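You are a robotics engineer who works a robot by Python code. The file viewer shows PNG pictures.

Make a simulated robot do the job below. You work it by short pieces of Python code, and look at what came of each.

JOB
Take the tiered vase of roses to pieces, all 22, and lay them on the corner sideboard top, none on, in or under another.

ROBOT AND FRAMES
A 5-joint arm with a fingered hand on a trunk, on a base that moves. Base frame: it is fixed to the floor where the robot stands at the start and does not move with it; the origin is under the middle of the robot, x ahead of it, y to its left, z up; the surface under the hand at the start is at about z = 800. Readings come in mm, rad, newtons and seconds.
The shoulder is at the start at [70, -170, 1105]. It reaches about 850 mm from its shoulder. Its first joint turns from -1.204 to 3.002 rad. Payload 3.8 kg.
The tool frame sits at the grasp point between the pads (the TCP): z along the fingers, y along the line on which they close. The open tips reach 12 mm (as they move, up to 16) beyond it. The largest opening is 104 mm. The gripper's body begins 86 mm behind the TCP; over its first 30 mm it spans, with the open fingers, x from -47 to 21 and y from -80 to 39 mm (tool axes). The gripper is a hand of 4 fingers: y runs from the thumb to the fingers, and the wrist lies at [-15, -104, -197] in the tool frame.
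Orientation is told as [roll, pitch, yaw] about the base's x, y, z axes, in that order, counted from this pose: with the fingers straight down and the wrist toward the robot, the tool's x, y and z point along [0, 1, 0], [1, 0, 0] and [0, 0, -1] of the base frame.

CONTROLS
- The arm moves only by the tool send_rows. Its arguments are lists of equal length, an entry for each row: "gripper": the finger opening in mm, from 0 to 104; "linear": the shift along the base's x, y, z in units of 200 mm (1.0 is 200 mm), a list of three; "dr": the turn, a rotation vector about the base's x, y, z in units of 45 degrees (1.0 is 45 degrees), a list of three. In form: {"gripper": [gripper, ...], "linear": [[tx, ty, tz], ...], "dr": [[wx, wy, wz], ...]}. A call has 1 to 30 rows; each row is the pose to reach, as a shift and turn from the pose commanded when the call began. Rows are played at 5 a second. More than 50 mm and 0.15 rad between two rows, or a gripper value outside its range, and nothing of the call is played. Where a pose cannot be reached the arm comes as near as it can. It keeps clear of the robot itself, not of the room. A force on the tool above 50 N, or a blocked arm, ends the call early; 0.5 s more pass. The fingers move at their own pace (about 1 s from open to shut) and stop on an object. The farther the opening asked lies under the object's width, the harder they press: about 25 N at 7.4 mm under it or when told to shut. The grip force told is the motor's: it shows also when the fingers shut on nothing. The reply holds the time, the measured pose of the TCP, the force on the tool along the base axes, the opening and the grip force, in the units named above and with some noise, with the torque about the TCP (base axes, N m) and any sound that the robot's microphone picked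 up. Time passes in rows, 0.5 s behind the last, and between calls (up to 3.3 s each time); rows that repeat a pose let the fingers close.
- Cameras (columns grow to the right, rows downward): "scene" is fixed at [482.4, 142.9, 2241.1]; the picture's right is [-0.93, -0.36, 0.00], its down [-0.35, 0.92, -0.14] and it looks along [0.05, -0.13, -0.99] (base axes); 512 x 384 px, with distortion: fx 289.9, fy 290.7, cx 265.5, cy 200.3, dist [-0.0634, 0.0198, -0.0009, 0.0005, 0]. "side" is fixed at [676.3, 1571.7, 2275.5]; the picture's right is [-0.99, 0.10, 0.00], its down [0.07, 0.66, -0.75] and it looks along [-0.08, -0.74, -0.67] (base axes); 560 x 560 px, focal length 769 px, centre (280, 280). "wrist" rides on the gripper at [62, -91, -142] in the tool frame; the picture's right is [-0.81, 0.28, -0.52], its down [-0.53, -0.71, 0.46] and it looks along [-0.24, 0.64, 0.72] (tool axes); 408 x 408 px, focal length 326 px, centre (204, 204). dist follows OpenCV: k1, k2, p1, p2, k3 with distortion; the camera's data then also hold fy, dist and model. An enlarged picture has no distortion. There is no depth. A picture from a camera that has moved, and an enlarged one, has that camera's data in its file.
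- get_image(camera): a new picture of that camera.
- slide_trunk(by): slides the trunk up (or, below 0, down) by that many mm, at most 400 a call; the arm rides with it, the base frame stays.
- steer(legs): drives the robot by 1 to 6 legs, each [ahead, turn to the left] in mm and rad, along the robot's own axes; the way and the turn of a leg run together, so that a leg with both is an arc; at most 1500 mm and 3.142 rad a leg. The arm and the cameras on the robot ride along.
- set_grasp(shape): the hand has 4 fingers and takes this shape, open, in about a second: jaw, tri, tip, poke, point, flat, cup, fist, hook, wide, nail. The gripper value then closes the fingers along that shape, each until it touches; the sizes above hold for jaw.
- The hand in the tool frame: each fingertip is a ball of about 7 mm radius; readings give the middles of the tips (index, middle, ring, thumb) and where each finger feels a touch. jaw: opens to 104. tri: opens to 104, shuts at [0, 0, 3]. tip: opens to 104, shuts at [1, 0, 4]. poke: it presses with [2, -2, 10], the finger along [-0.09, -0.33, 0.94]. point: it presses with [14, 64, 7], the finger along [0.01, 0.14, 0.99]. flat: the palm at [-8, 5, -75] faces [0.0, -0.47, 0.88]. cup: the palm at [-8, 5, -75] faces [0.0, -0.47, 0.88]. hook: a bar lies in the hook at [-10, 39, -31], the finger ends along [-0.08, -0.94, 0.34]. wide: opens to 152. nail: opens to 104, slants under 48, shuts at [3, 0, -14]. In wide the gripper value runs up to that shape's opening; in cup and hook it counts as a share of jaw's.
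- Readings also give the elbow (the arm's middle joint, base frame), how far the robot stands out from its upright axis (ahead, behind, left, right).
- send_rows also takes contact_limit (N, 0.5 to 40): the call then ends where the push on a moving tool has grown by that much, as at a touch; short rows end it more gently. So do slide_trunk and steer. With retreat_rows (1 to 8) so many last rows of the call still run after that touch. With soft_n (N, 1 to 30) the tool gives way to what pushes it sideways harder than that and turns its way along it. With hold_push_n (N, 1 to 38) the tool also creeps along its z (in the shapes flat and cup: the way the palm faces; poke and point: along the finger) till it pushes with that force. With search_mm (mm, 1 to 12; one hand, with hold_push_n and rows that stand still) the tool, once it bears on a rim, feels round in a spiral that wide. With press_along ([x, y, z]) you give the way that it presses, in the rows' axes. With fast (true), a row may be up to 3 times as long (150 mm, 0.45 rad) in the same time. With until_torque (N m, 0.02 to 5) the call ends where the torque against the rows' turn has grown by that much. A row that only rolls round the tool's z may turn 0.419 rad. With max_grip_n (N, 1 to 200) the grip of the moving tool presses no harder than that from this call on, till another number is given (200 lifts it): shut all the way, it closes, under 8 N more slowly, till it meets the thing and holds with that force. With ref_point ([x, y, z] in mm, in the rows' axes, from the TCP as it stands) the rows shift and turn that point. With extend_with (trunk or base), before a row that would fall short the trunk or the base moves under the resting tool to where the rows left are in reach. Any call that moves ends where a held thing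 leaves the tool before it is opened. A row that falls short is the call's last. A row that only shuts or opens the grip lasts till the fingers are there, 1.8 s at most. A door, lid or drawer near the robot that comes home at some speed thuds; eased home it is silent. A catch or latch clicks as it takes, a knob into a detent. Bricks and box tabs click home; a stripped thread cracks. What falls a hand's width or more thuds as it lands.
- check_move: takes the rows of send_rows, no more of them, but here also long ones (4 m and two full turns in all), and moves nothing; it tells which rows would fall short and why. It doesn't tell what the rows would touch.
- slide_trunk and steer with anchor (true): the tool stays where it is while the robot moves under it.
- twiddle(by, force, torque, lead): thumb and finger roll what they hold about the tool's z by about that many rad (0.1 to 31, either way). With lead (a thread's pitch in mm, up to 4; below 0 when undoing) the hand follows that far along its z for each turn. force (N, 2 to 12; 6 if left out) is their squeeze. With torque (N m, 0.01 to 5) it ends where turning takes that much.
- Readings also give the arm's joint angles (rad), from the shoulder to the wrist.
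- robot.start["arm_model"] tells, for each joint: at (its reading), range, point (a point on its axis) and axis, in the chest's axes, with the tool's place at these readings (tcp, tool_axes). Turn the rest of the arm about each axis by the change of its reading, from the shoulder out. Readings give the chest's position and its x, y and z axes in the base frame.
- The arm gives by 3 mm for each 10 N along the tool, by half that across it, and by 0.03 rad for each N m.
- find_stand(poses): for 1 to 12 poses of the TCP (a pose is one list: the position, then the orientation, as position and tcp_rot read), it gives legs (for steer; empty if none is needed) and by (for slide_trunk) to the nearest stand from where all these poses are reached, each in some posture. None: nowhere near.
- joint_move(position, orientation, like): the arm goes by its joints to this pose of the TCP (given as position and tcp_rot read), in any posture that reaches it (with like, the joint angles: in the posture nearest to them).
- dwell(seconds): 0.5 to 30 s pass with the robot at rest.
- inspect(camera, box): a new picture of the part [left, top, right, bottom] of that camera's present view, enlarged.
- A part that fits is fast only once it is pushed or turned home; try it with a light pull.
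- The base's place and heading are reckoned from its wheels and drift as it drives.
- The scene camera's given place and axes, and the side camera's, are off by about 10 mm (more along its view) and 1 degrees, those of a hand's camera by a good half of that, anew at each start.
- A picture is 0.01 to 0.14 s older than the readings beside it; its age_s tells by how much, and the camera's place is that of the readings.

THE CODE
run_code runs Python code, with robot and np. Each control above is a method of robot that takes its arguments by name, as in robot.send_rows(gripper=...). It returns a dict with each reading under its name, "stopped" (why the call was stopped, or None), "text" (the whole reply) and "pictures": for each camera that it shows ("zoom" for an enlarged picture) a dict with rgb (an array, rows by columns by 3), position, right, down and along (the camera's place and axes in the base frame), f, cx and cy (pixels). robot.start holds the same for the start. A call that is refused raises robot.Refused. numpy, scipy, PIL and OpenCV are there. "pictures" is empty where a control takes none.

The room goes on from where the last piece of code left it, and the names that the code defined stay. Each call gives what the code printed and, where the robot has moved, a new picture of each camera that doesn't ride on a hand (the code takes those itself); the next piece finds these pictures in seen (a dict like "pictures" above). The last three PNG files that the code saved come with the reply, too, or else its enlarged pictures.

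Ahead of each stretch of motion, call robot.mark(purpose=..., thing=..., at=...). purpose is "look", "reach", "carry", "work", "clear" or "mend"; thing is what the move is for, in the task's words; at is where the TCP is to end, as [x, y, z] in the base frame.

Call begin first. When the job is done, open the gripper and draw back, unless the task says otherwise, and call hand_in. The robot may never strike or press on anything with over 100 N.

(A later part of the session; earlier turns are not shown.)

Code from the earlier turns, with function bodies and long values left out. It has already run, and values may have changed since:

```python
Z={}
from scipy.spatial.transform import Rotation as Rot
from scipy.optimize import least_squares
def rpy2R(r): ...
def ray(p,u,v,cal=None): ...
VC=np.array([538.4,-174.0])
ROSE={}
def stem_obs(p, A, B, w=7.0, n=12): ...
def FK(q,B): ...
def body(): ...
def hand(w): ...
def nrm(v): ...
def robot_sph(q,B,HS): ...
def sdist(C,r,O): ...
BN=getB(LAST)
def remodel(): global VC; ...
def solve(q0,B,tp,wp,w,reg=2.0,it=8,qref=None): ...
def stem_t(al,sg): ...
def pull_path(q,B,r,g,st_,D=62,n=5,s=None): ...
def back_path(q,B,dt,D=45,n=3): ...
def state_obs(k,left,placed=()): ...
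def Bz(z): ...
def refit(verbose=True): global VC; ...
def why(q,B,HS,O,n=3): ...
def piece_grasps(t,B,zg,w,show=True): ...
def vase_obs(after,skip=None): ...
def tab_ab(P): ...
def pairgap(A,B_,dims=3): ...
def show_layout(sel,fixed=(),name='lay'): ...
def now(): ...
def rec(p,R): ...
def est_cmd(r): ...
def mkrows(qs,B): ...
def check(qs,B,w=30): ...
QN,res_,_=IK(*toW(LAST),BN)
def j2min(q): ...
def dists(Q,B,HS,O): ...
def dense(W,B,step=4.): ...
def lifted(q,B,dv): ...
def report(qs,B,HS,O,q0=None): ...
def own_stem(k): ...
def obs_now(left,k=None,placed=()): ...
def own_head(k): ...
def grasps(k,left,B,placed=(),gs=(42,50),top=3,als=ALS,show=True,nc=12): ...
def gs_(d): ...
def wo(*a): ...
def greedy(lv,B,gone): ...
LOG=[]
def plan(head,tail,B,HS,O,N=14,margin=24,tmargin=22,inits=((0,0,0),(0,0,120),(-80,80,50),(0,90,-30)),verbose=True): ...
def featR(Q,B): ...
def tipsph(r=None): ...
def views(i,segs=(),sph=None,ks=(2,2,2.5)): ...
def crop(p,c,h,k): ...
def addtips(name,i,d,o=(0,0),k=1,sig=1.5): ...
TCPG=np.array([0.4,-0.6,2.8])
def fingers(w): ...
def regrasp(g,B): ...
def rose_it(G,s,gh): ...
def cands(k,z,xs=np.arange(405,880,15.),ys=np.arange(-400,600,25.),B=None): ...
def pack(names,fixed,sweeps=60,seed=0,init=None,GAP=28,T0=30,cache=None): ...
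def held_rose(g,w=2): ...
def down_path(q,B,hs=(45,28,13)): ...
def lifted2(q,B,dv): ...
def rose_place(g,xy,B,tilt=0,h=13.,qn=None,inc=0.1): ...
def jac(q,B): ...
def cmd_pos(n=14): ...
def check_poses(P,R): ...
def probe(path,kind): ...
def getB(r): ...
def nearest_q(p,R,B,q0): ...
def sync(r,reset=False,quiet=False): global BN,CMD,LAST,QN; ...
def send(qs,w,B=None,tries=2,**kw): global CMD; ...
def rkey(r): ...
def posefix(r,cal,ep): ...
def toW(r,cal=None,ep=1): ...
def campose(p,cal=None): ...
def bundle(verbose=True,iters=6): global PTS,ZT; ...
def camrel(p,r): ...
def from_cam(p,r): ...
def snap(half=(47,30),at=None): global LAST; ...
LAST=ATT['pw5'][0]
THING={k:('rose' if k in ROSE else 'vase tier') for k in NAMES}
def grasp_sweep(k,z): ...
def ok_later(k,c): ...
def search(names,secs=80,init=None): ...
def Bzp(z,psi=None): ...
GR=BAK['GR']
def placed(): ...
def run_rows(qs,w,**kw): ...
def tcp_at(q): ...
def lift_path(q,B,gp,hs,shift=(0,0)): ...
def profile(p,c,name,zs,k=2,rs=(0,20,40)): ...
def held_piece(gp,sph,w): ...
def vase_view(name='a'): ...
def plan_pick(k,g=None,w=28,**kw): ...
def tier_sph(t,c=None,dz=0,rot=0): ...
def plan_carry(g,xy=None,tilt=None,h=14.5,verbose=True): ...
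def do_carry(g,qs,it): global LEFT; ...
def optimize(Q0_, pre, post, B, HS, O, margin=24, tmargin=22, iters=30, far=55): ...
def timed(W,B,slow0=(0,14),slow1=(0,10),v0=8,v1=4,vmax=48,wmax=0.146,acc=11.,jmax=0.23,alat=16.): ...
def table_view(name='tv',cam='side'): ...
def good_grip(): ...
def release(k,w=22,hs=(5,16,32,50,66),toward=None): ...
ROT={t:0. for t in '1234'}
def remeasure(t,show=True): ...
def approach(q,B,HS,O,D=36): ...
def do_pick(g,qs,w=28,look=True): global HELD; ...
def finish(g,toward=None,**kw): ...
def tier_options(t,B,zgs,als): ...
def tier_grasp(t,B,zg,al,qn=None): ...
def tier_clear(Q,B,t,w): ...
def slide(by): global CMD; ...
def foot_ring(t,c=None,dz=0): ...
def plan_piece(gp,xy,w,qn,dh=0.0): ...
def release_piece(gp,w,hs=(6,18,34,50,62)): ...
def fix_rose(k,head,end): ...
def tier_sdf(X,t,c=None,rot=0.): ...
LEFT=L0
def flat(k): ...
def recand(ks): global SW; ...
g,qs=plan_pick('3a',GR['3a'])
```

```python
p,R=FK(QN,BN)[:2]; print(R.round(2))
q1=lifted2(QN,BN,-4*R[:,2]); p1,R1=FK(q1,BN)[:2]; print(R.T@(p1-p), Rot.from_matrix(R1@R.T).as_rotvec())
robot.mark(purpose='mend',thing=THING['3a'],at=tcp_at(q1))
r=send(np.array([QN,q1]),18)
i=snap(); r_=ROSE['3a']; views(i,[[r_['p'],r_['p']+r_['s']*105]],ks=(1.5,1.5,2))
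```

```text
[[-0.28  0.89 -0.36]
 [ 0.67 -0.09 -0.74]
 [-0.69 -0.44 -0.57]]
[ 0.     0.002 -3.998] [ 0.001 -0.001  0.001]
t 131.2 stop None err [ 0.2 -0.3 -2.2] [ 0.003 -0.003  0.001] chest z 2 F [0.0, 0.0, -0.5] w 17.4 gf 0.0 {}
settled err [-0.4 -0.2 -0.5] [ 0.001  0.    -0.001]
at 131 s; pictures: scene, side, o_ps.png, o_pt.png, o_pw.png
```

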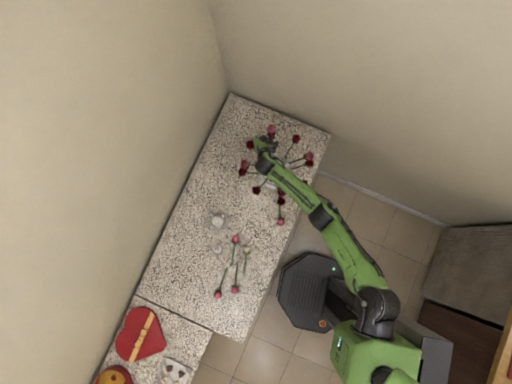

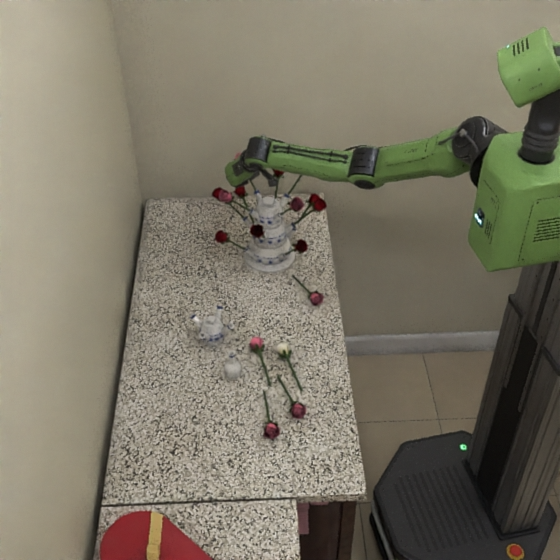

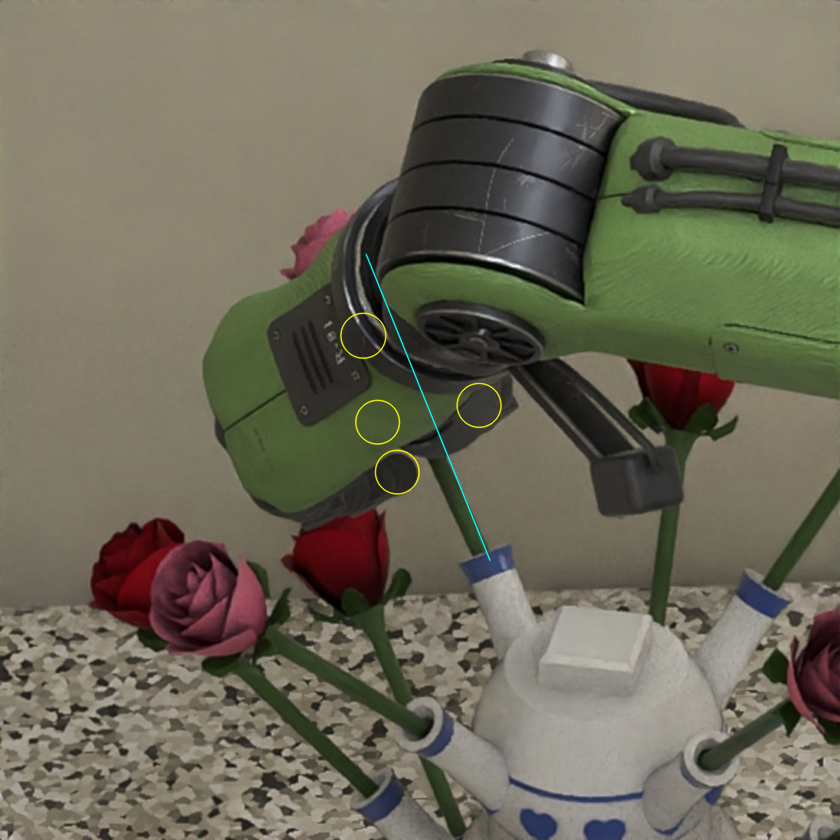

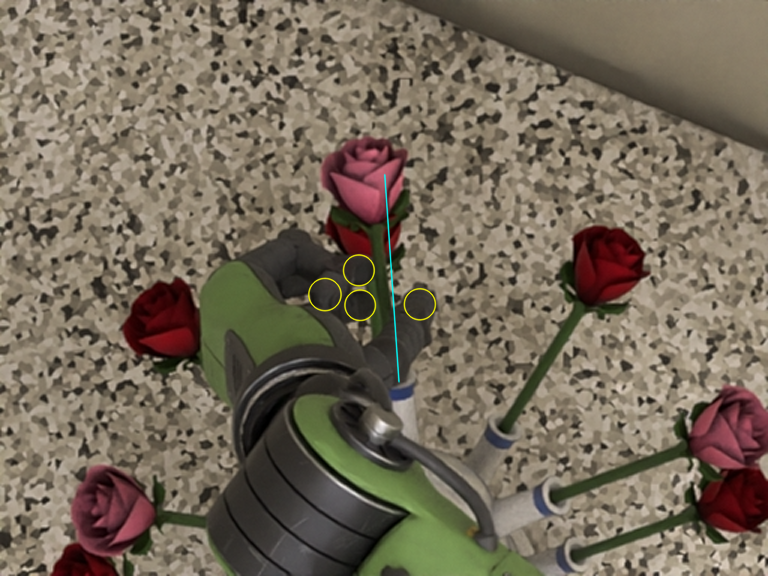

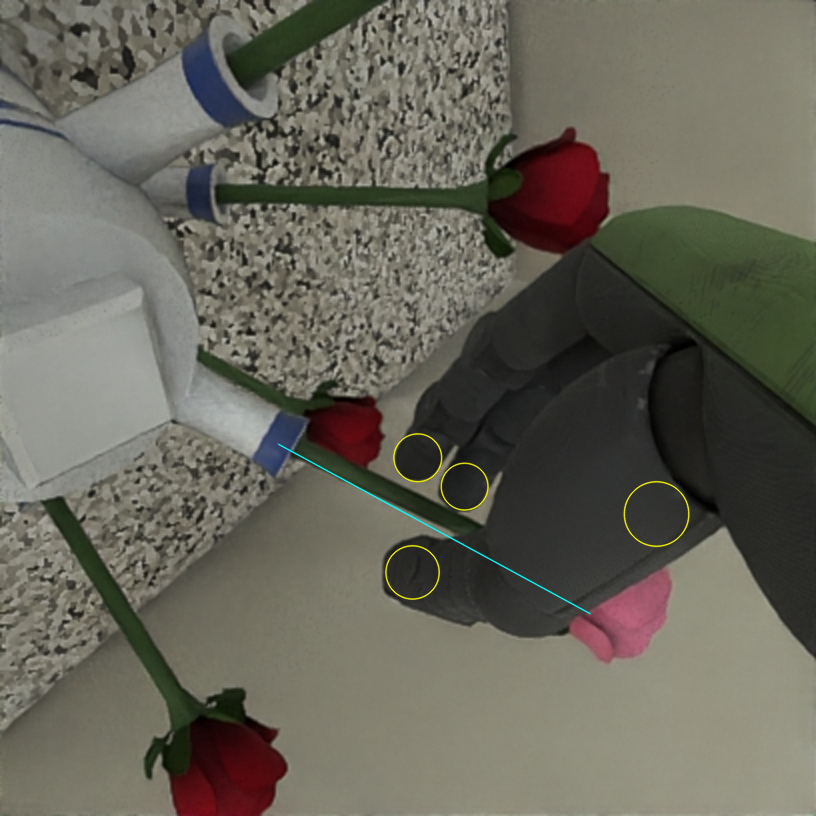

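```python
def fit_stem(k,names,t0=8,t1=70,w=14.,prior=3.):
    r_=ROSE[k]; obs=[]
    for n in names:
        us=stem_obs(Z[n],r_['p']+r_['s']*t0,r_['p']+r_['s']*t1,w=w,n=24); obs+=[(n,*ray(Z[n],*u)) for u in us]
    e1=nrm(np.cross(r_['s'],[0,0,1.])); e2=np.cross(r_['s'],e1)
    def mod(x): return r_['p']+x[0]*e1+x[1]*e2,nrm(r_['s']+(x[2]*e1+x[3]*e2)/100)
    def f(x):
        p_,s_=mod(x); return np.r_[[(p_-o)@nrm(np.cross(s_,d))/0.5 for _,o,d in obs],x[:2]/prior,x[2:]/(2*prior)]
    x=least_squares(f,np.zeros(4),loss='soft_l1').x; e=f(x)[:-4]*.5
    print(x.round(1),{n:(sum(o[0]==n for o in obs),np.round([ei for ei,o in zip(e,obs) if o[0]==n],1)) for n in names}); return mod(x)
p_,s_=fit_stem('3a',[f'ps{i}',f'pt{i}',f'pw{i}'])
p,R=toW(LAST)
for t in (0,38,46,54,70): print(t,(R.T@(p_+s_*t-p)).round(1),(R.T@(ROSE['3a']['p']+ROSE['3a']['s']*t-p)).round(1))
print(LAST['fingertips'])
views(i,[[p_,p_+s_*105]],ks=(1.5,2,2))
```

```text
[-1.1  0.8 -6.9  0.2] {'ps20': (12, array([-0.2, -0.3, -0.1, -0.2,  0. , -0.1,  0.1, -0.2, -0.1,  0.1,  0. , -5.9])), 'pt20': (7, array([-5. , -3.8, -2.2, -1.5, -1.3, -0.8,  0.1])), 'pw20': (19, array([-0. , -0.1,  0.1,  0.3,  0.5,  0.6,  0.3,  0.2,  0.2,  0.1,  0. ,  0.2,  0.1,  0.3,  0.5,  0.1,  0.5,  0.7,  0.4]))}
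0 [45.7  0.5 10.2] [45.6 -0.8 10.3]
38 [8.  2.5 5.2] [ 7.8 -0.9  6.9]
46 [0.1 2.9 4.1] [-0.2 -0.9  6.2]
54 [-7.8  3.3  3.1] [-8.1 -0.9  5.5]
70 [-23.6   4.2   1. ] [-24.1  -0.9   4.1]
[[8.7, 15.9, 3.9], [-8.5, 16.1, 3.7], [-25.1, -7.4, -54.9], [-0.4, -17.7, 3.1]]
at 131 s; pictures: o_ps.png, o_pt.png, o_pw.png
```

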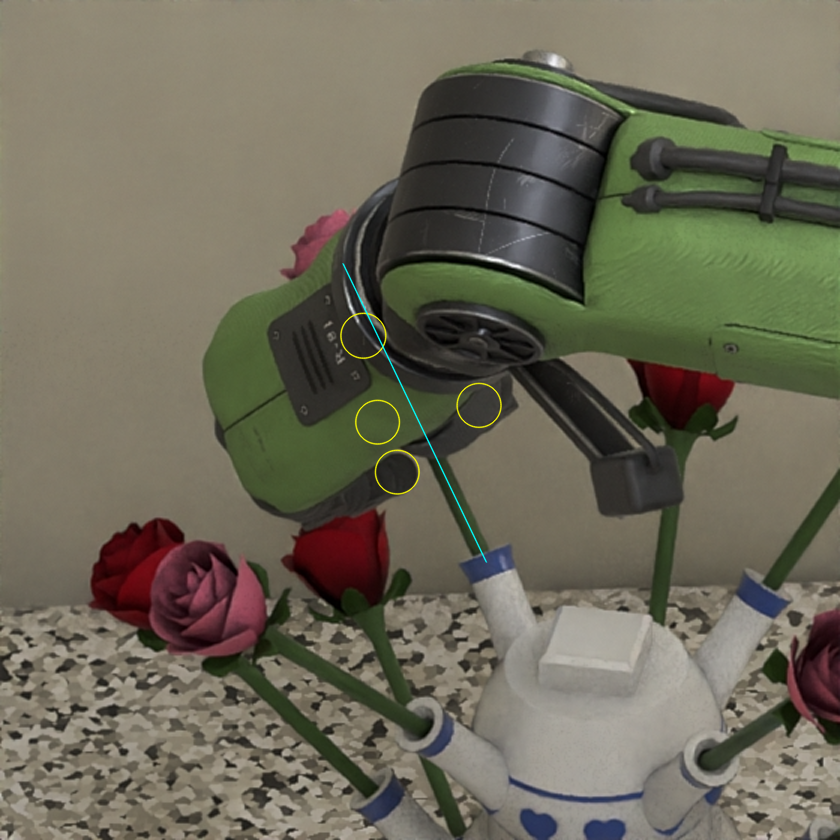

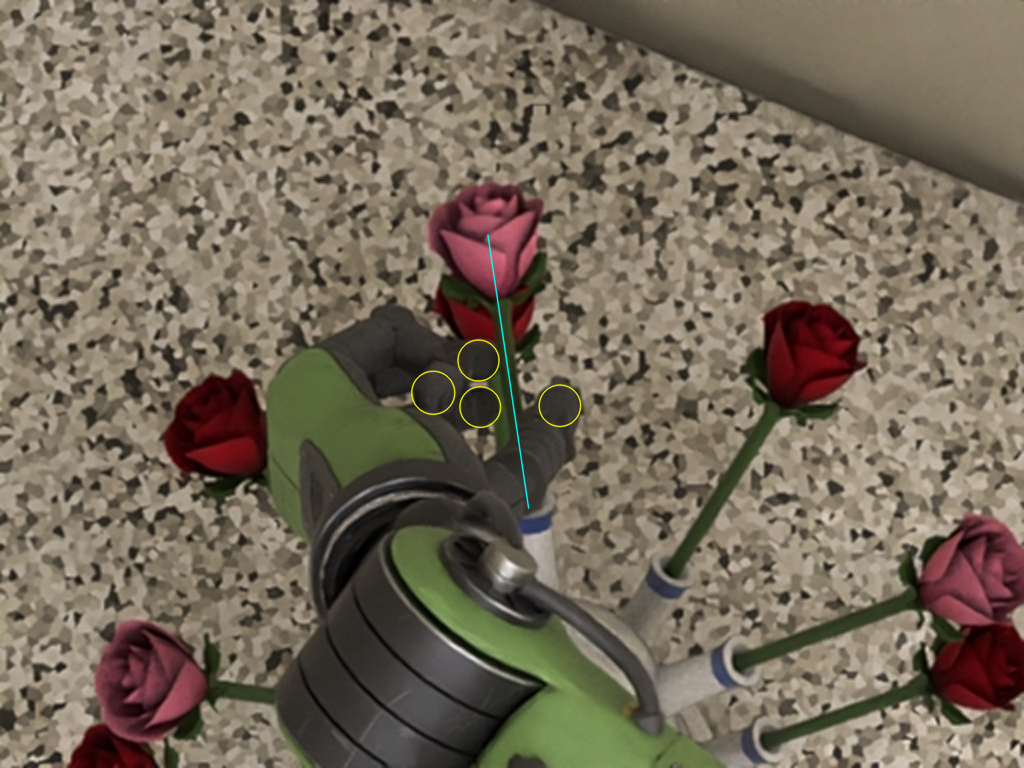

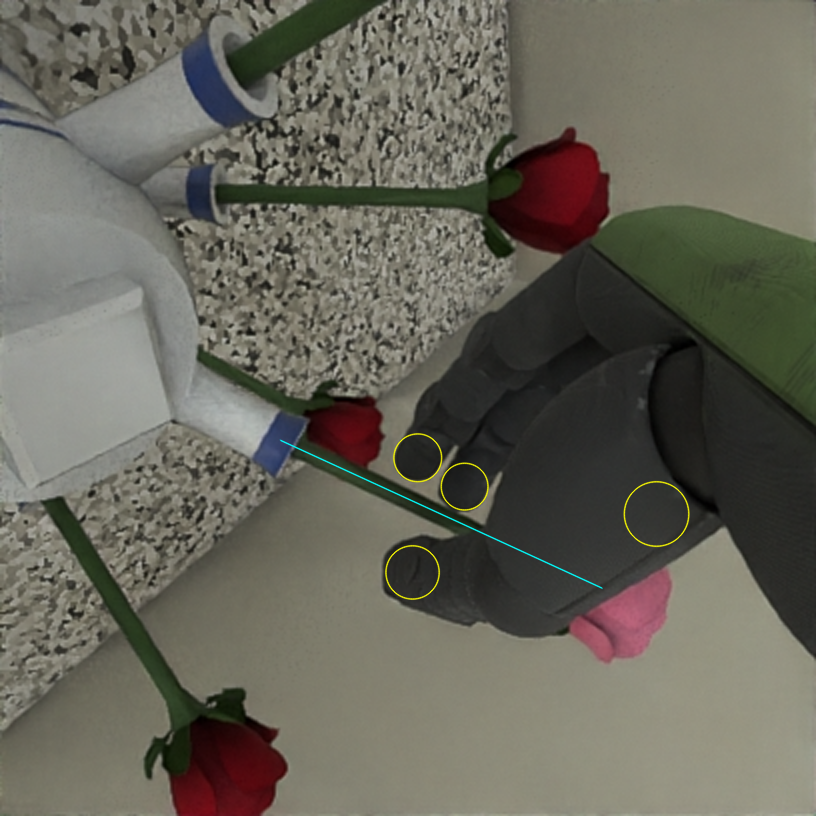

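```python
ROSE['3a']['p'],ROSE['3a']['s']=p_-R[:,2]*0.8,s_
g=regrasp(g,BN); p1,R1=FK(g['q'],BN)[:2]
for t in (0,38,46,54,70): print(t,(R1.T@(p_+s_*t-p1)).round(1))
print((R.T@(p1-p)).round(1),np.degrees(Rot.from_matrix(R1@R.T).as_rotvec()))
O=np.r_[obs_now(LEFT,'3a',placed()),own_head('3a')]; print(sdist(*robot_sph(g['q'][None],BN,hand(18)),O).min())
robot.mark(purpose='mend',thing=THING['3a'],at=tcp_at(g['q']))
r=send(np.array([g['q']]*4),[18,14,0,0],max_grip_n=8); HELD=g
```

```text
0 [46.  -0.9  7.5]
38 [ 8.2 -0.9  4.2]
46 [ 0.2 -0.9  3.5]
54 [-7.8 -0.9  2.8]
70 [-23.7  -0.9   1.5]
[0.1 3.8 0.6] [-0.991  1.996  3.443]
9.945674910447527
t 133.2 stop None err [-0.5 -0.1 -0.3] [0.004 0.    0.001] chest z 2 F [-0.6, -0.4, 0.0] w 2.8 gf 8.0 {'mean force': [-0.3, 0.15, 0.06], 'touch': [[9.0, 2.2, 1.9], [-8.8, 1.7, 0.8], None, [-0.5, -3.3, 1.3]]}
at 133 s; pictures: scene, side
```

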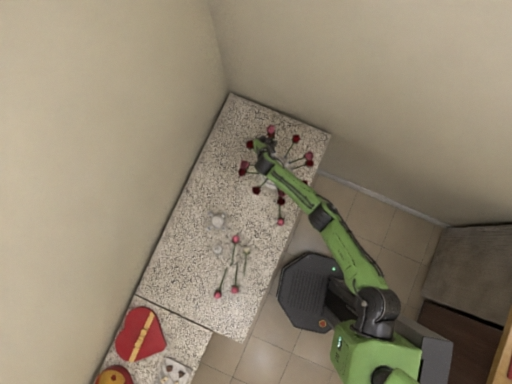

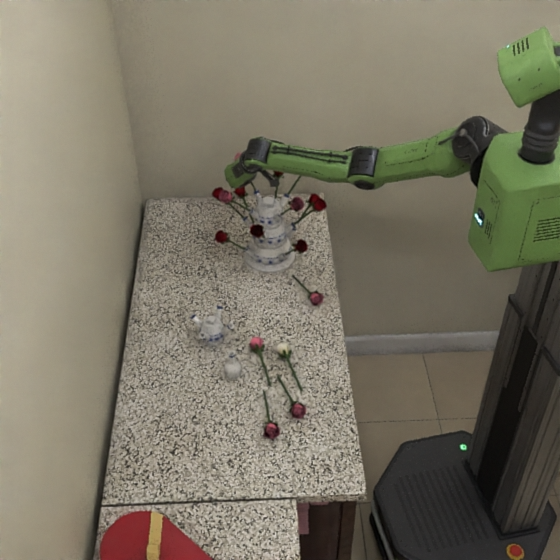

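```python
r=finish(g,toward=VC); table_view()
```

```text
plan cost 10867 clear 9.7
rows 21 clear by row [-13, -11, -2, 13, 28, 49, 45, 42, 48, 47, 57, 46, 43, 46, 68, 64, 45, 34, 27, 25, 25] table -2.1
pull err 1.3 dz -1.5 low 5.0 at [477. 160.] az 261 gap 25 open hand 5.0 43.5 J2max 0.79
t 138.3 stop None err [-0.8 -0.8  0.2] [-0.001 -0.007  0.005] chest z 2 F [-0.3, 0.2, 0.6] w 1.0 gf 8.0 {}
Traceback (most recent call last):
  File "code86", line 1, in <module>
    r=finish(g,toward=VC); table_view()
  File "code69", line 18, in finish
    assert not r['stopped'] and good_grip() and abs(r['force'][2])<6
           ^^^^^^^^^^^^^^^^^^^^^^^^^^^^^^^^^^^^^^^^^^^^^^^^^^^^^^^^^
AssertionError
at 138 s; pictures: scene, side
```

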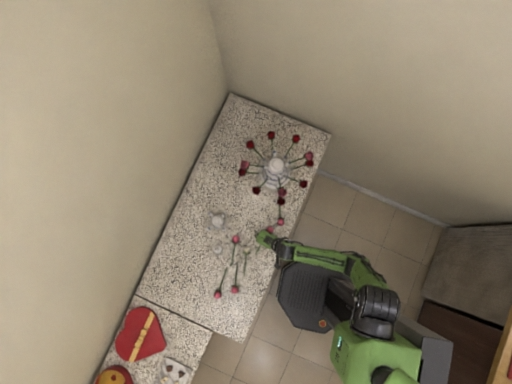

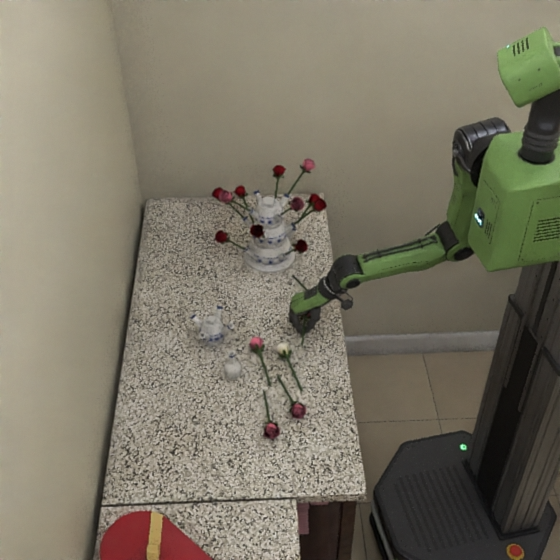

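```python
print(LAST['text'])
i=snap(half=(47,32)); views(i,[],ks=(1.5,2,2))
```

```text
time: 138.3
position: [486.4, 161.2, 815.5]
tcp_rot: [-0.013, -0.007, -0.152]
force: [-0.3, 0.2, 0.6]
torque: [-0.04, -0.02, 0.0]
gripper_width: 1.0
gripper_force: 8.0
shape: tri
fingertips: [[7.7, 3.5, 2.1], [-9.0, 4.0, 2.1], [-24.4, -4.0, -66.3], [-0.4, -4.2, 1.1]]
joint angles: [-0.175, 0.248, 0.0, 1.674, 0.0, -0.885, 0.391]
elbow: [100.2, 133.1, 1062.5]
joints allow a turn about the tool's z of: [0.0, 0.0]
trunk travel left (down, up): [-843.0, 97.0]
robot x, y, heading: [31.8, 380.1, 0.118]
stands out: [472.0, 272.0, 309.0, 320.0]
chest position: [28.9, 378.2, 1391.0]
chest axes: [[0.9928, 0.1195, 0.0], [-0.1195, 0.9928, 0.0002], [0.0, -0.0002, 1.0]]
settled err [-0.5  0.8 -0.4] [-0.    -0.006  0.004]
at 138 s; pictures: o_ps.png, o_pt.png, o_pw.png
```

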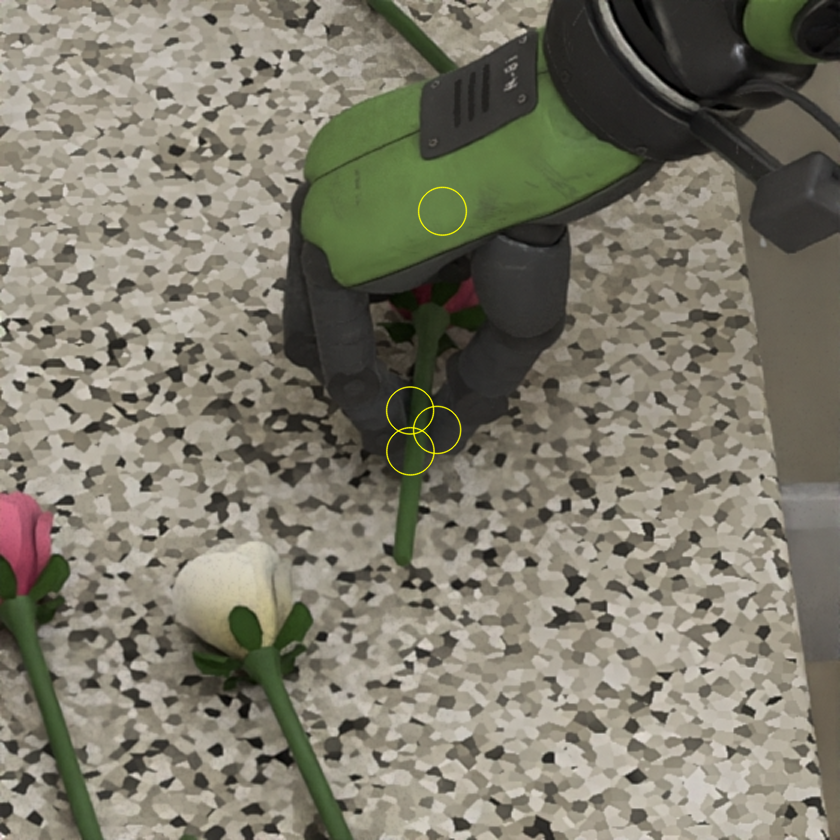

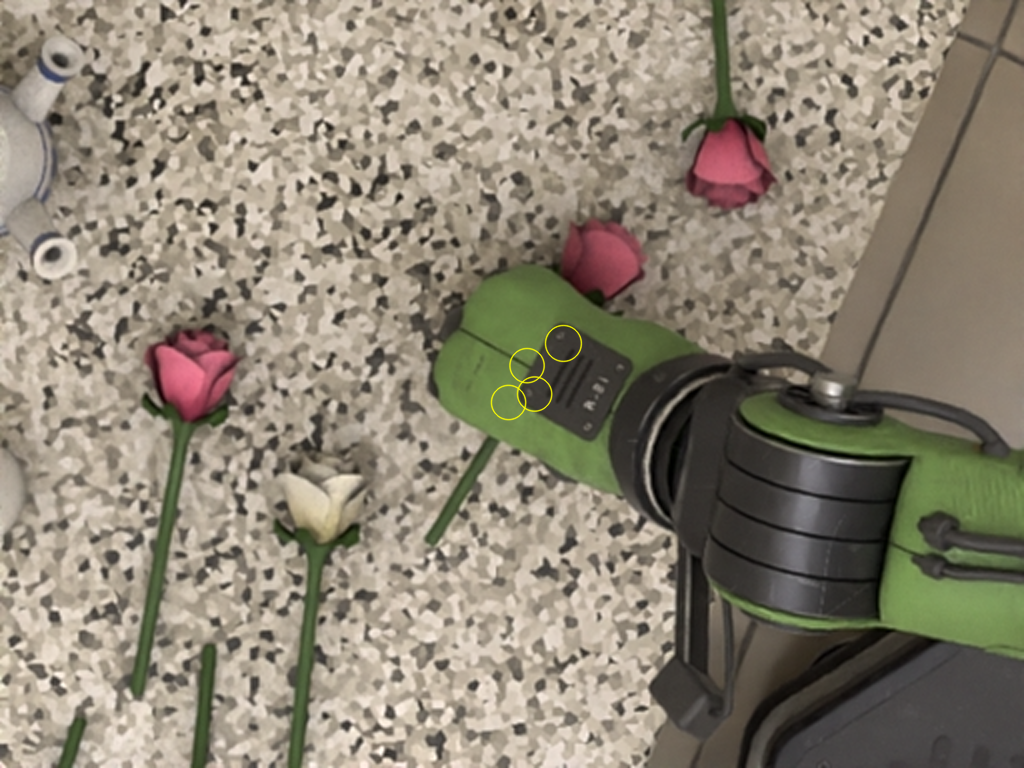

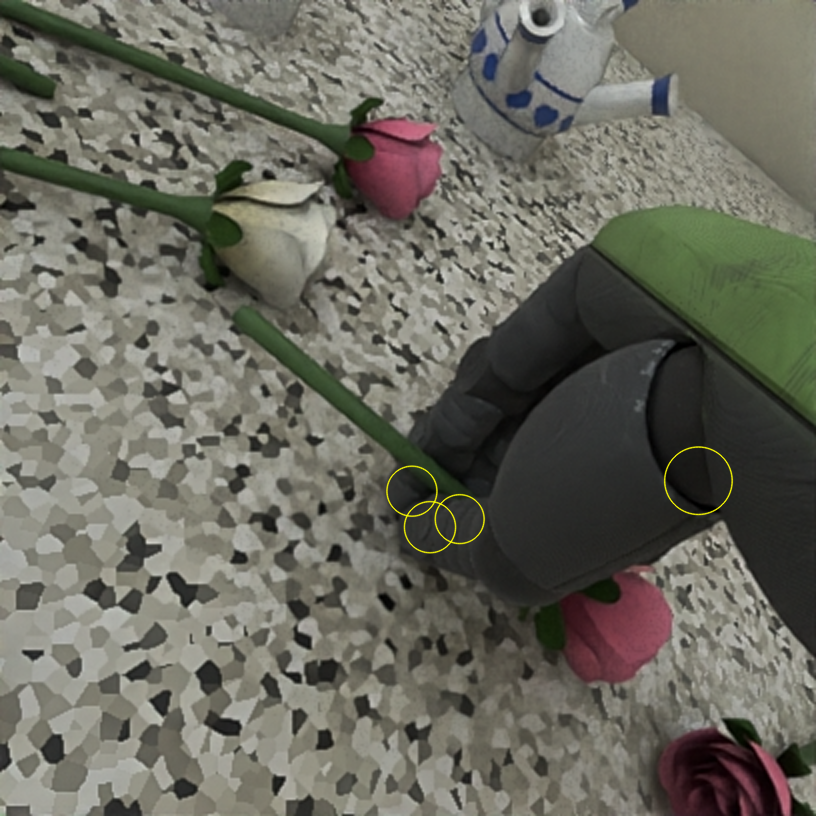

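```python
r=release('3a',toward=VC); table_view()
```

```text
release [-0.  -0.6] [45. 47. 54. 70. 79.] [ 8. 13. 19. 28. 38.]
t 140.6 stop None err [-1.1 -1.7 -1.5] [-0.002  0.001  0.001] chest z 2 F [-0.3, -0.7, -0.3] w 20.9 gf 0.1 {}
at 141 s; pictures: scene, side, tv.png
```

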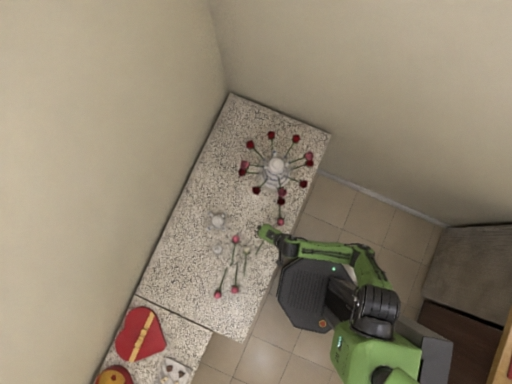

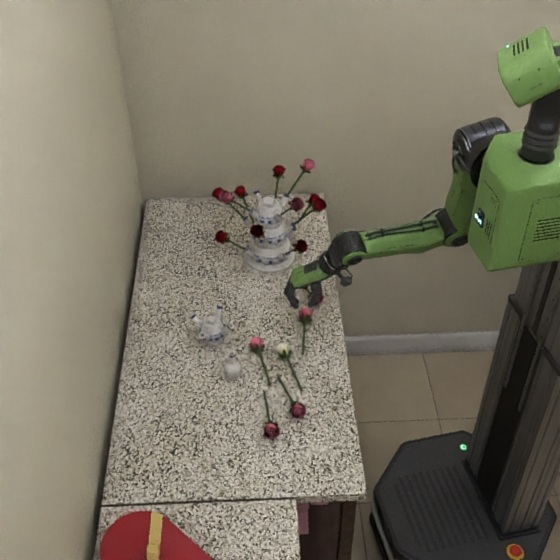

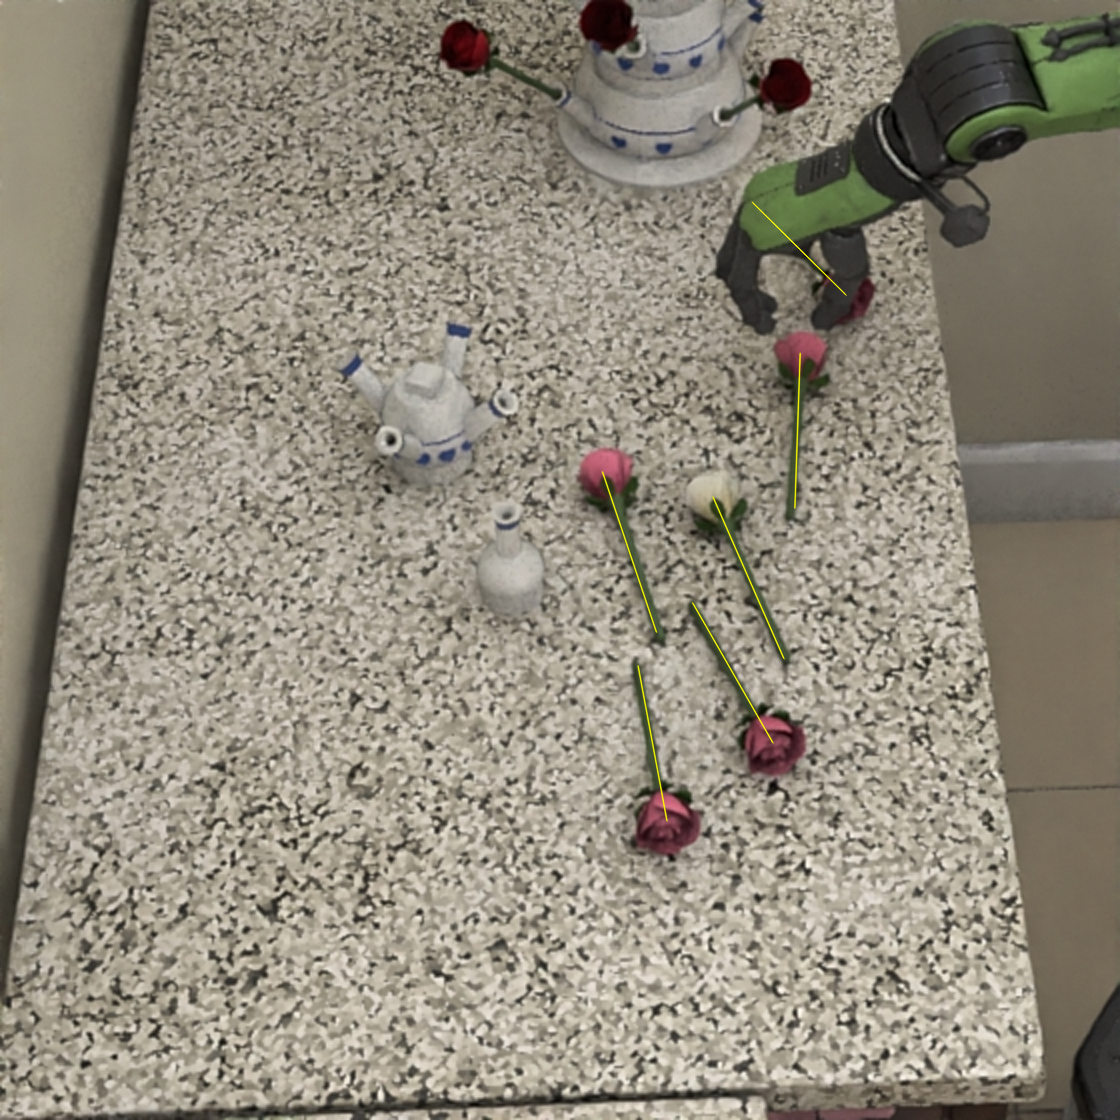

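```python
for r_ in LOG:
    if r_.get('touch') and any(r_['touch']) and r_['gripper_width']<8 and r_['position'][2]>900:
        R=rpy2R(r_['tcp_rot']); t_=[x for x in r_['touch'] if x]; f_=np.array(r_['fingertips'])
        print(r_['time'],np.round(r_['position']),'z',R[:,2].round(2),'y',R[:,1].round(2),'touch z',np.round(np.mean([x[2] for x in t_]),1),'tip z',f_[[0,1,3],2].mean().round(1),'mid y',round((f_[:2,1].mean()+f_[3,1])/2,1),r_.get('mean force'))
```

```text
25.3 [ 542. -168. 1178.] z [ 1.    0.04 -0.03] y [-0.04  1.   -0.03] touch z 3.0 tip z 3.8 mid y -1.1 None
26.8 [ 540. -165. 1238.] z [ 0.99  0.16 -0.04] y [-0.16  0.99  0.02] touch z 3.3 tip z 3.7 mid y -1.1 None
27.8 [ 600. -118. 1244.] z [ 0.99  0.08 -0.09] y [-0.06  0.98  0.17] touch z 3.3 tip z 3.7 mid y -1.1 None
55.3 [ 521. -255. 1096.] z [-0.49 -0.58 -0.65] y [ 0.85 -0.49 -0.19] touch z 0.9 tip z 2.9 mid y -2.1 None
69.4 [ 627. -198. 1096.] z [ 0.72 -0.16 -0.68] y [-0.26 -0.97 -0.05] touch z 3.4 tip z 3.4 mid y -1.6 None
83.4 [ 456. -145. 1099.] z [ 0.53  0.68 -0.5 ] y [ 0.74 -0.08  0.67] touch z 3.2 tip z 4.5 mid y -2.2 None
98.7 [ 575.  -87. 1096.] z [ 0.54  0.67 -0.51] y [ 0.83 -0.52  0.2 ] touch z 3.1 tip z 3.8 mid y -2.2 None
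99.4 [ 575.  -87. 1096.] z [ 0.54  0.67 -0.51] y [ 0.83 -0.52  0.2 ] touch z 3.0 tip z 3.4 mid y -1.3 [-0.3, 0.03, 0.33]
129.5 [ 591. -255. 1028.] z [-0.36 -0.73 -0.58] y [ 0.89 -0.09 -0.44] touch z -2.6 tip z 2.6 mid y -1.0 [0.31, -0.08, 0.04]
133.2 [ 594. -251. 1028.] z [-0.33 -0.76 -0.55] y [ 0.88 -0.04 -0.47] touch z 1.3 tip z 3.6 mid y -0.9 [-0.3, 0.15, 0.06]
at 141 s; pictures: none, as the robot has not moved
```

```python
EB=np.array([1.3,1.5,1.0]); BIASED=set()
def prep(k):
    if k in BIASED: return
    g_=regrasp(GR[k],BN); z_=FK(g_['q'],BN)[1][:,2]; s=ROSE[k]['s']; d=EB-0.5*z_; d-=s*(d@s)
    ROSE[k]['p']=ROSE[k]['p']+d; BIASED.add(k); print('bias',d.round(1),'along z',(d@z_).round(1),'tool z',z_.round(2))
def good_grip():
    t_=LAST.get('touch') or [None]*4
    return t_[3] is not None and (t_[0] is not None or t_[1] is not None) and LAST['gripper_width']<7
def depth():
    t_=[x for x in (LAST.get('touch') or []) if x]; return np.mean([x[2] for x in t_]) if t_ else None
remeasure('3',False); vase_view()
prep('3c'); g,qs=plan_pick('3c',GR['3c']); print(len(qs), np.degrees(g['al']), g['sg'])
```

```text
tier 3 turn 1.12 shift [0.2 0.1] {'3c': (24, np.float64(-0.0)), '3g': (21, np.float64(-0.0)), '3e': (21, np.float64(0.1))}
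bias [1.4 1.3 1.7] along z -1.9 tool z [-0.61  0.16 -0.78]
approach 0.0 [14. 19. 24.]
plan cost 6845 clear 23.8
rows 16 clear by row [42, 57, 71, 50, 40, 35, 37, 47, 48, 57, 55, 41, 25, 18, 11, 5] table 75.4
16 14.999999999999998 -1
at 141 s; pictures: a.png
```

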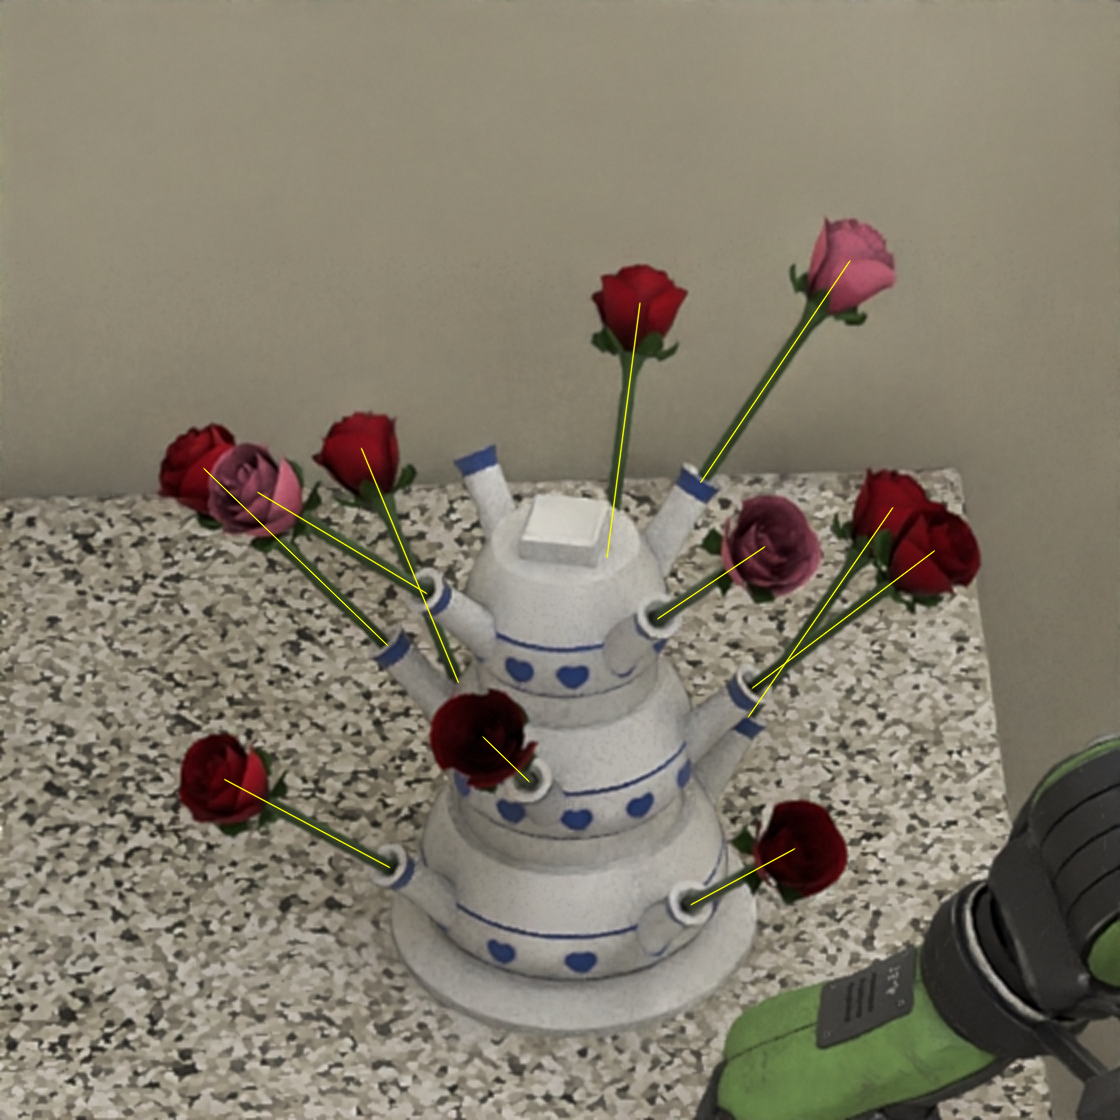

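```python
def why(q,k,w=28):
    C,r=robot_sph(q[None],BN,hand(w))
    print({n:round(float(sdist(C,r,O_).min()),1) for n,O_ in (('others',obs_now(LEFT,k,placed())),('own head',own_head(k)),('own stem',own_stem(k)))})
why(qs[-1],'3c'); why(qs[-1],'3c',0)
```

```text
{'others': 25.9, 'own head': 4.6, 'own stem': 10.9}
{'others': 20.9, 'own head': 4.6, 'own stem': -2.9}
at 141 s; pictures: none, as the robot has not moved
```

```python
print(GR['3c']['g']); g_=dict(GR['3c']); g_['g']-=4
g,qs=plan_pick('3c',g_); why(qs[-1],'3c'); assert len(qs)<29
r=do_pick(g,qs,look=False); print(depth())
```

```text
42
approach 0.0 [14. 20. 26.]
plan cost 6709 clear 26.2
rows 16 clear by row [42, 57, 71, 51, 40, 35, 37, 47, 48, 56, 53, 43, 27, 19, 12, 6] table 75.4
{'others': 22.8, 'own head': 6.1, 'own stem': 10.7}
t 146.3 stop None err [ 1.4 -1.2 -0.2] [-0.002 -0.005 -0.   ] chest z 2 F [0.7, -0.2, -0.2] w 0.1 gf 8.2 {'mean force': [0.36, -0.01, 0.13], 'touch': [[8.9, 1.7, 6.2], [-9.0, 1.5, 2.3], None, [0.0, -3.3, 4.5]]}
4.333333333333333
at 146 s; pictures: scene, side
```

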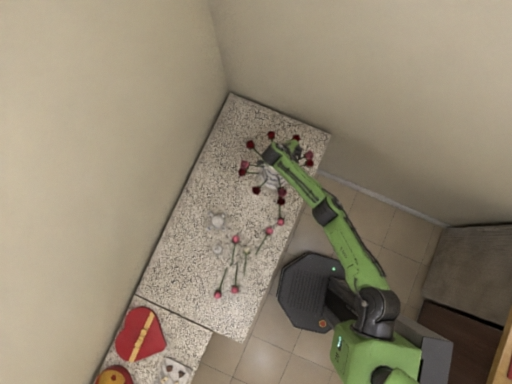

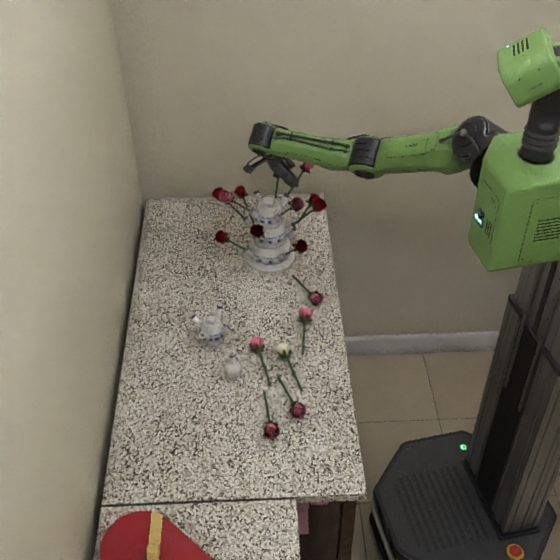

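```python
print(LAST['fingertips']); r=finish(g,toward=VC); table_view()
```

```text
[[8.7, 7.2, 4.3], [-9.3, 7.7, 4.4], [-25.1, -4.9, -63.7], [-0.3, -9.3, 3.2]]
plan cost 10934 clear 9.5
rows 21 clear by row [-11, -11, -3, 10, 22, 32, 35, 47, 44, 42, 38, 35, 24, 19, 20, 12, 15, 23, 37, 45, 43] table 1.7
pull err 1.6 dz 1.5 low 6.6 at [597.  40.] az 228 gap 46 open hand 6.6 42.9 J2max 0.9
t 151.5 stop None err [ 0.2  0.4 -0.7] [ 0.004 -0.003 -0.002] chest z 2 F [0.3, 0.0, -0.4] w 0.1 gf 7.9 {'touch': [[8.1, 2.0, 6.0], [-8.9, 3.2, 2.5], None, [0.2, -3.0, 3.5]]}
release [0.  0.6] [44. 47. 40. 32. 33.] [ 8. 12. 23. 38. 55.]
t 154.2 stop None err [0.3 0.9 1.5] [-0.001 -0.003  0.003] chest z 1 F [0.0, 0.6, 0.3] w 20.0 gf 0.1 {}
at 154 s; pictures: scene, side, tv.png
```

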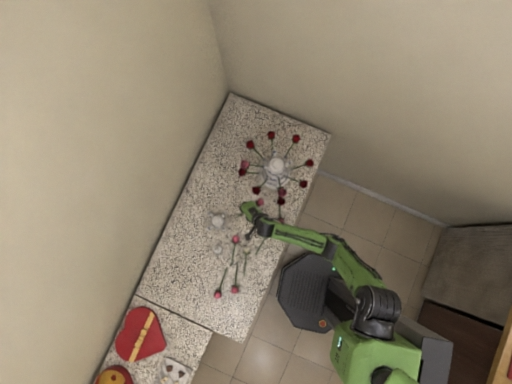

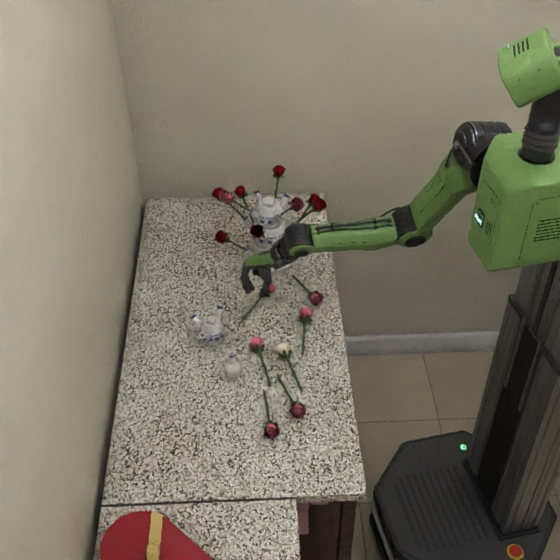

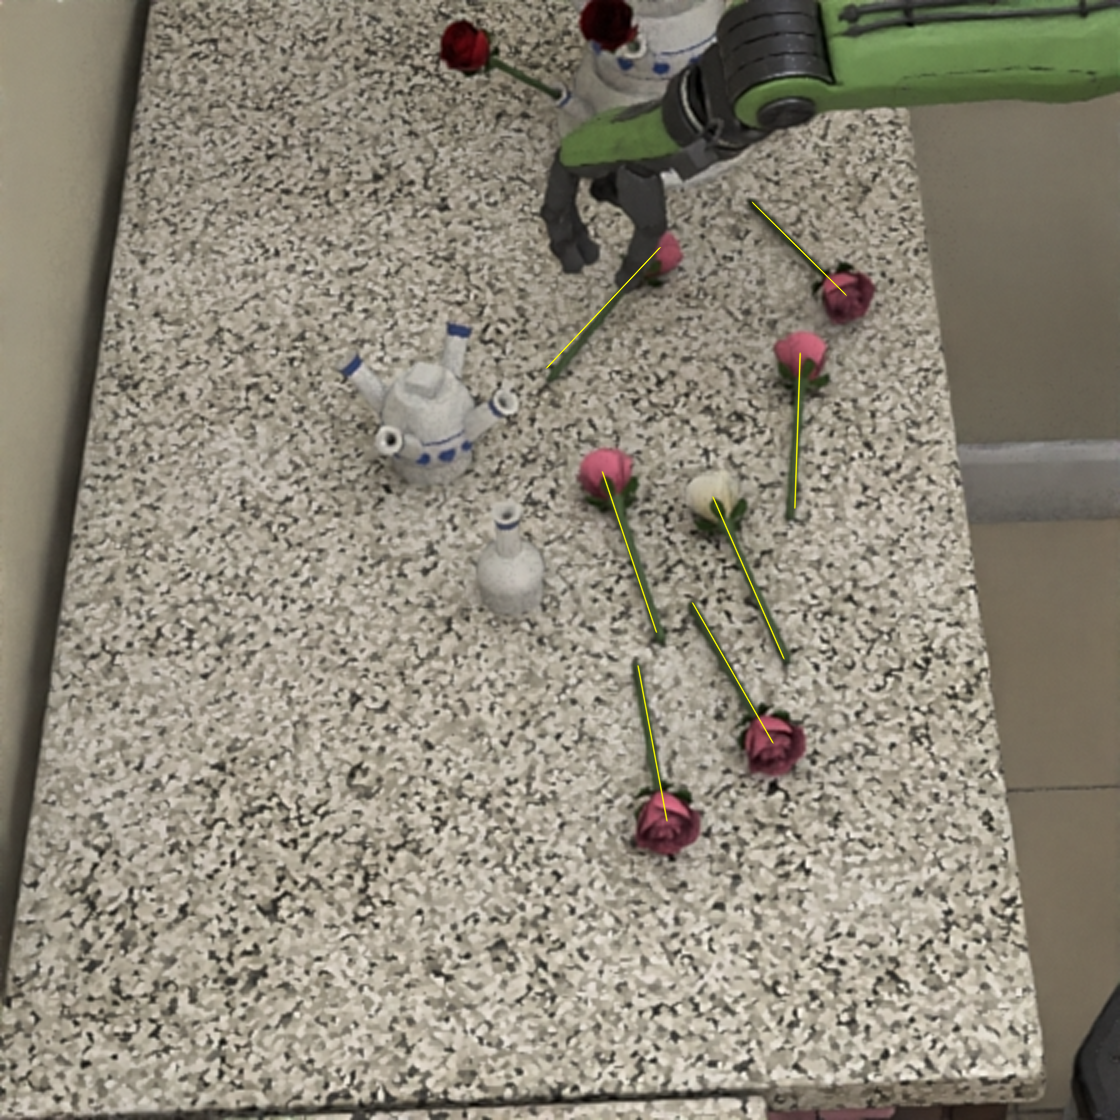

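```python
fix_rose('3c',(663,255),(550,379)); fix_rose('3a',(801,355),(792,519))
remeasure('3',False); prep('3g'); g,qs=plan_pick('3g',GR['3g']); why(qs[-1],'3g'); print(len(qs), np.degrees(g['al']), g['sg'], g['g'], g['q'])
```

```text
3c [-2.  3. -5.] [-2.  4. -7.]
3a [-0.  1. -1.] [ 3.  6. -3.]
tier 3 turn -0.24 shift [-0.2 -0.2] {'3g': (21, np.float64(0.0)), '3e': (20, np.float64(0.0))}
bias [-0.2  0.8 -0.2] along z -0.0 tool z [ 0.43 -0.07 -0.9 ]
approach -15.0 [14. 20. 25.]
plan cost 3197 clear 16.3
rows 13 clear by row [22, 16, 16, 25, 26, 27, 39, 37, 29, 25, 18, 12, 11] table 77.7
{'others': 23.4, 'own head': 16.4, 'own stem': 11.1}
13 25.0 1 42 [ 0.174  0.804  1.503 -1.188  1.594]
at 154 s; pictures: 416_zoom.png, 417_zoom.png, 418_zoom.png
```

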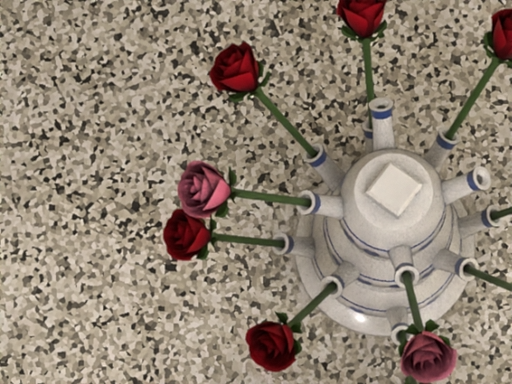

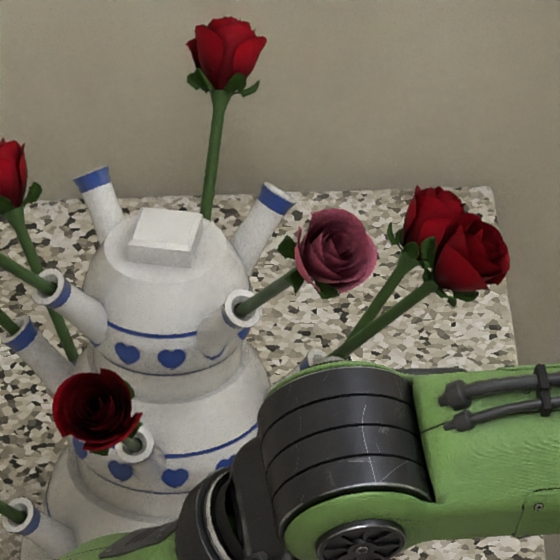

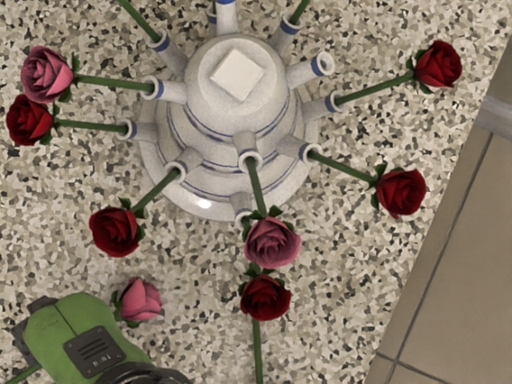

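```python
r=do_pick(g,qs,look=False); print(depth(),LAST['fingertips'])
```

```text
t 158.6 stop None err [ 1.3 -1.   0.3] [-0.    -0.007  0.001] chest z 1 F [-0.1, -0.1, 1.4] w 0.1 gf 8.1 {'mean force': [-0.11, 0.23, 0.01], 'touch': [[8.9, 2.7, 0.6], [-8.4, 2.4, 4.3], None, [0.3, -2.7, 3.1]]}
2.6666666666666665 [[9.2, 6.2, 4.3], [-9.2, 8.1, 3.0], [-25.4, -7.5, -59.0], [0.3, -8.5, 3.4]]
at 159 s; pictures: scene, side
```

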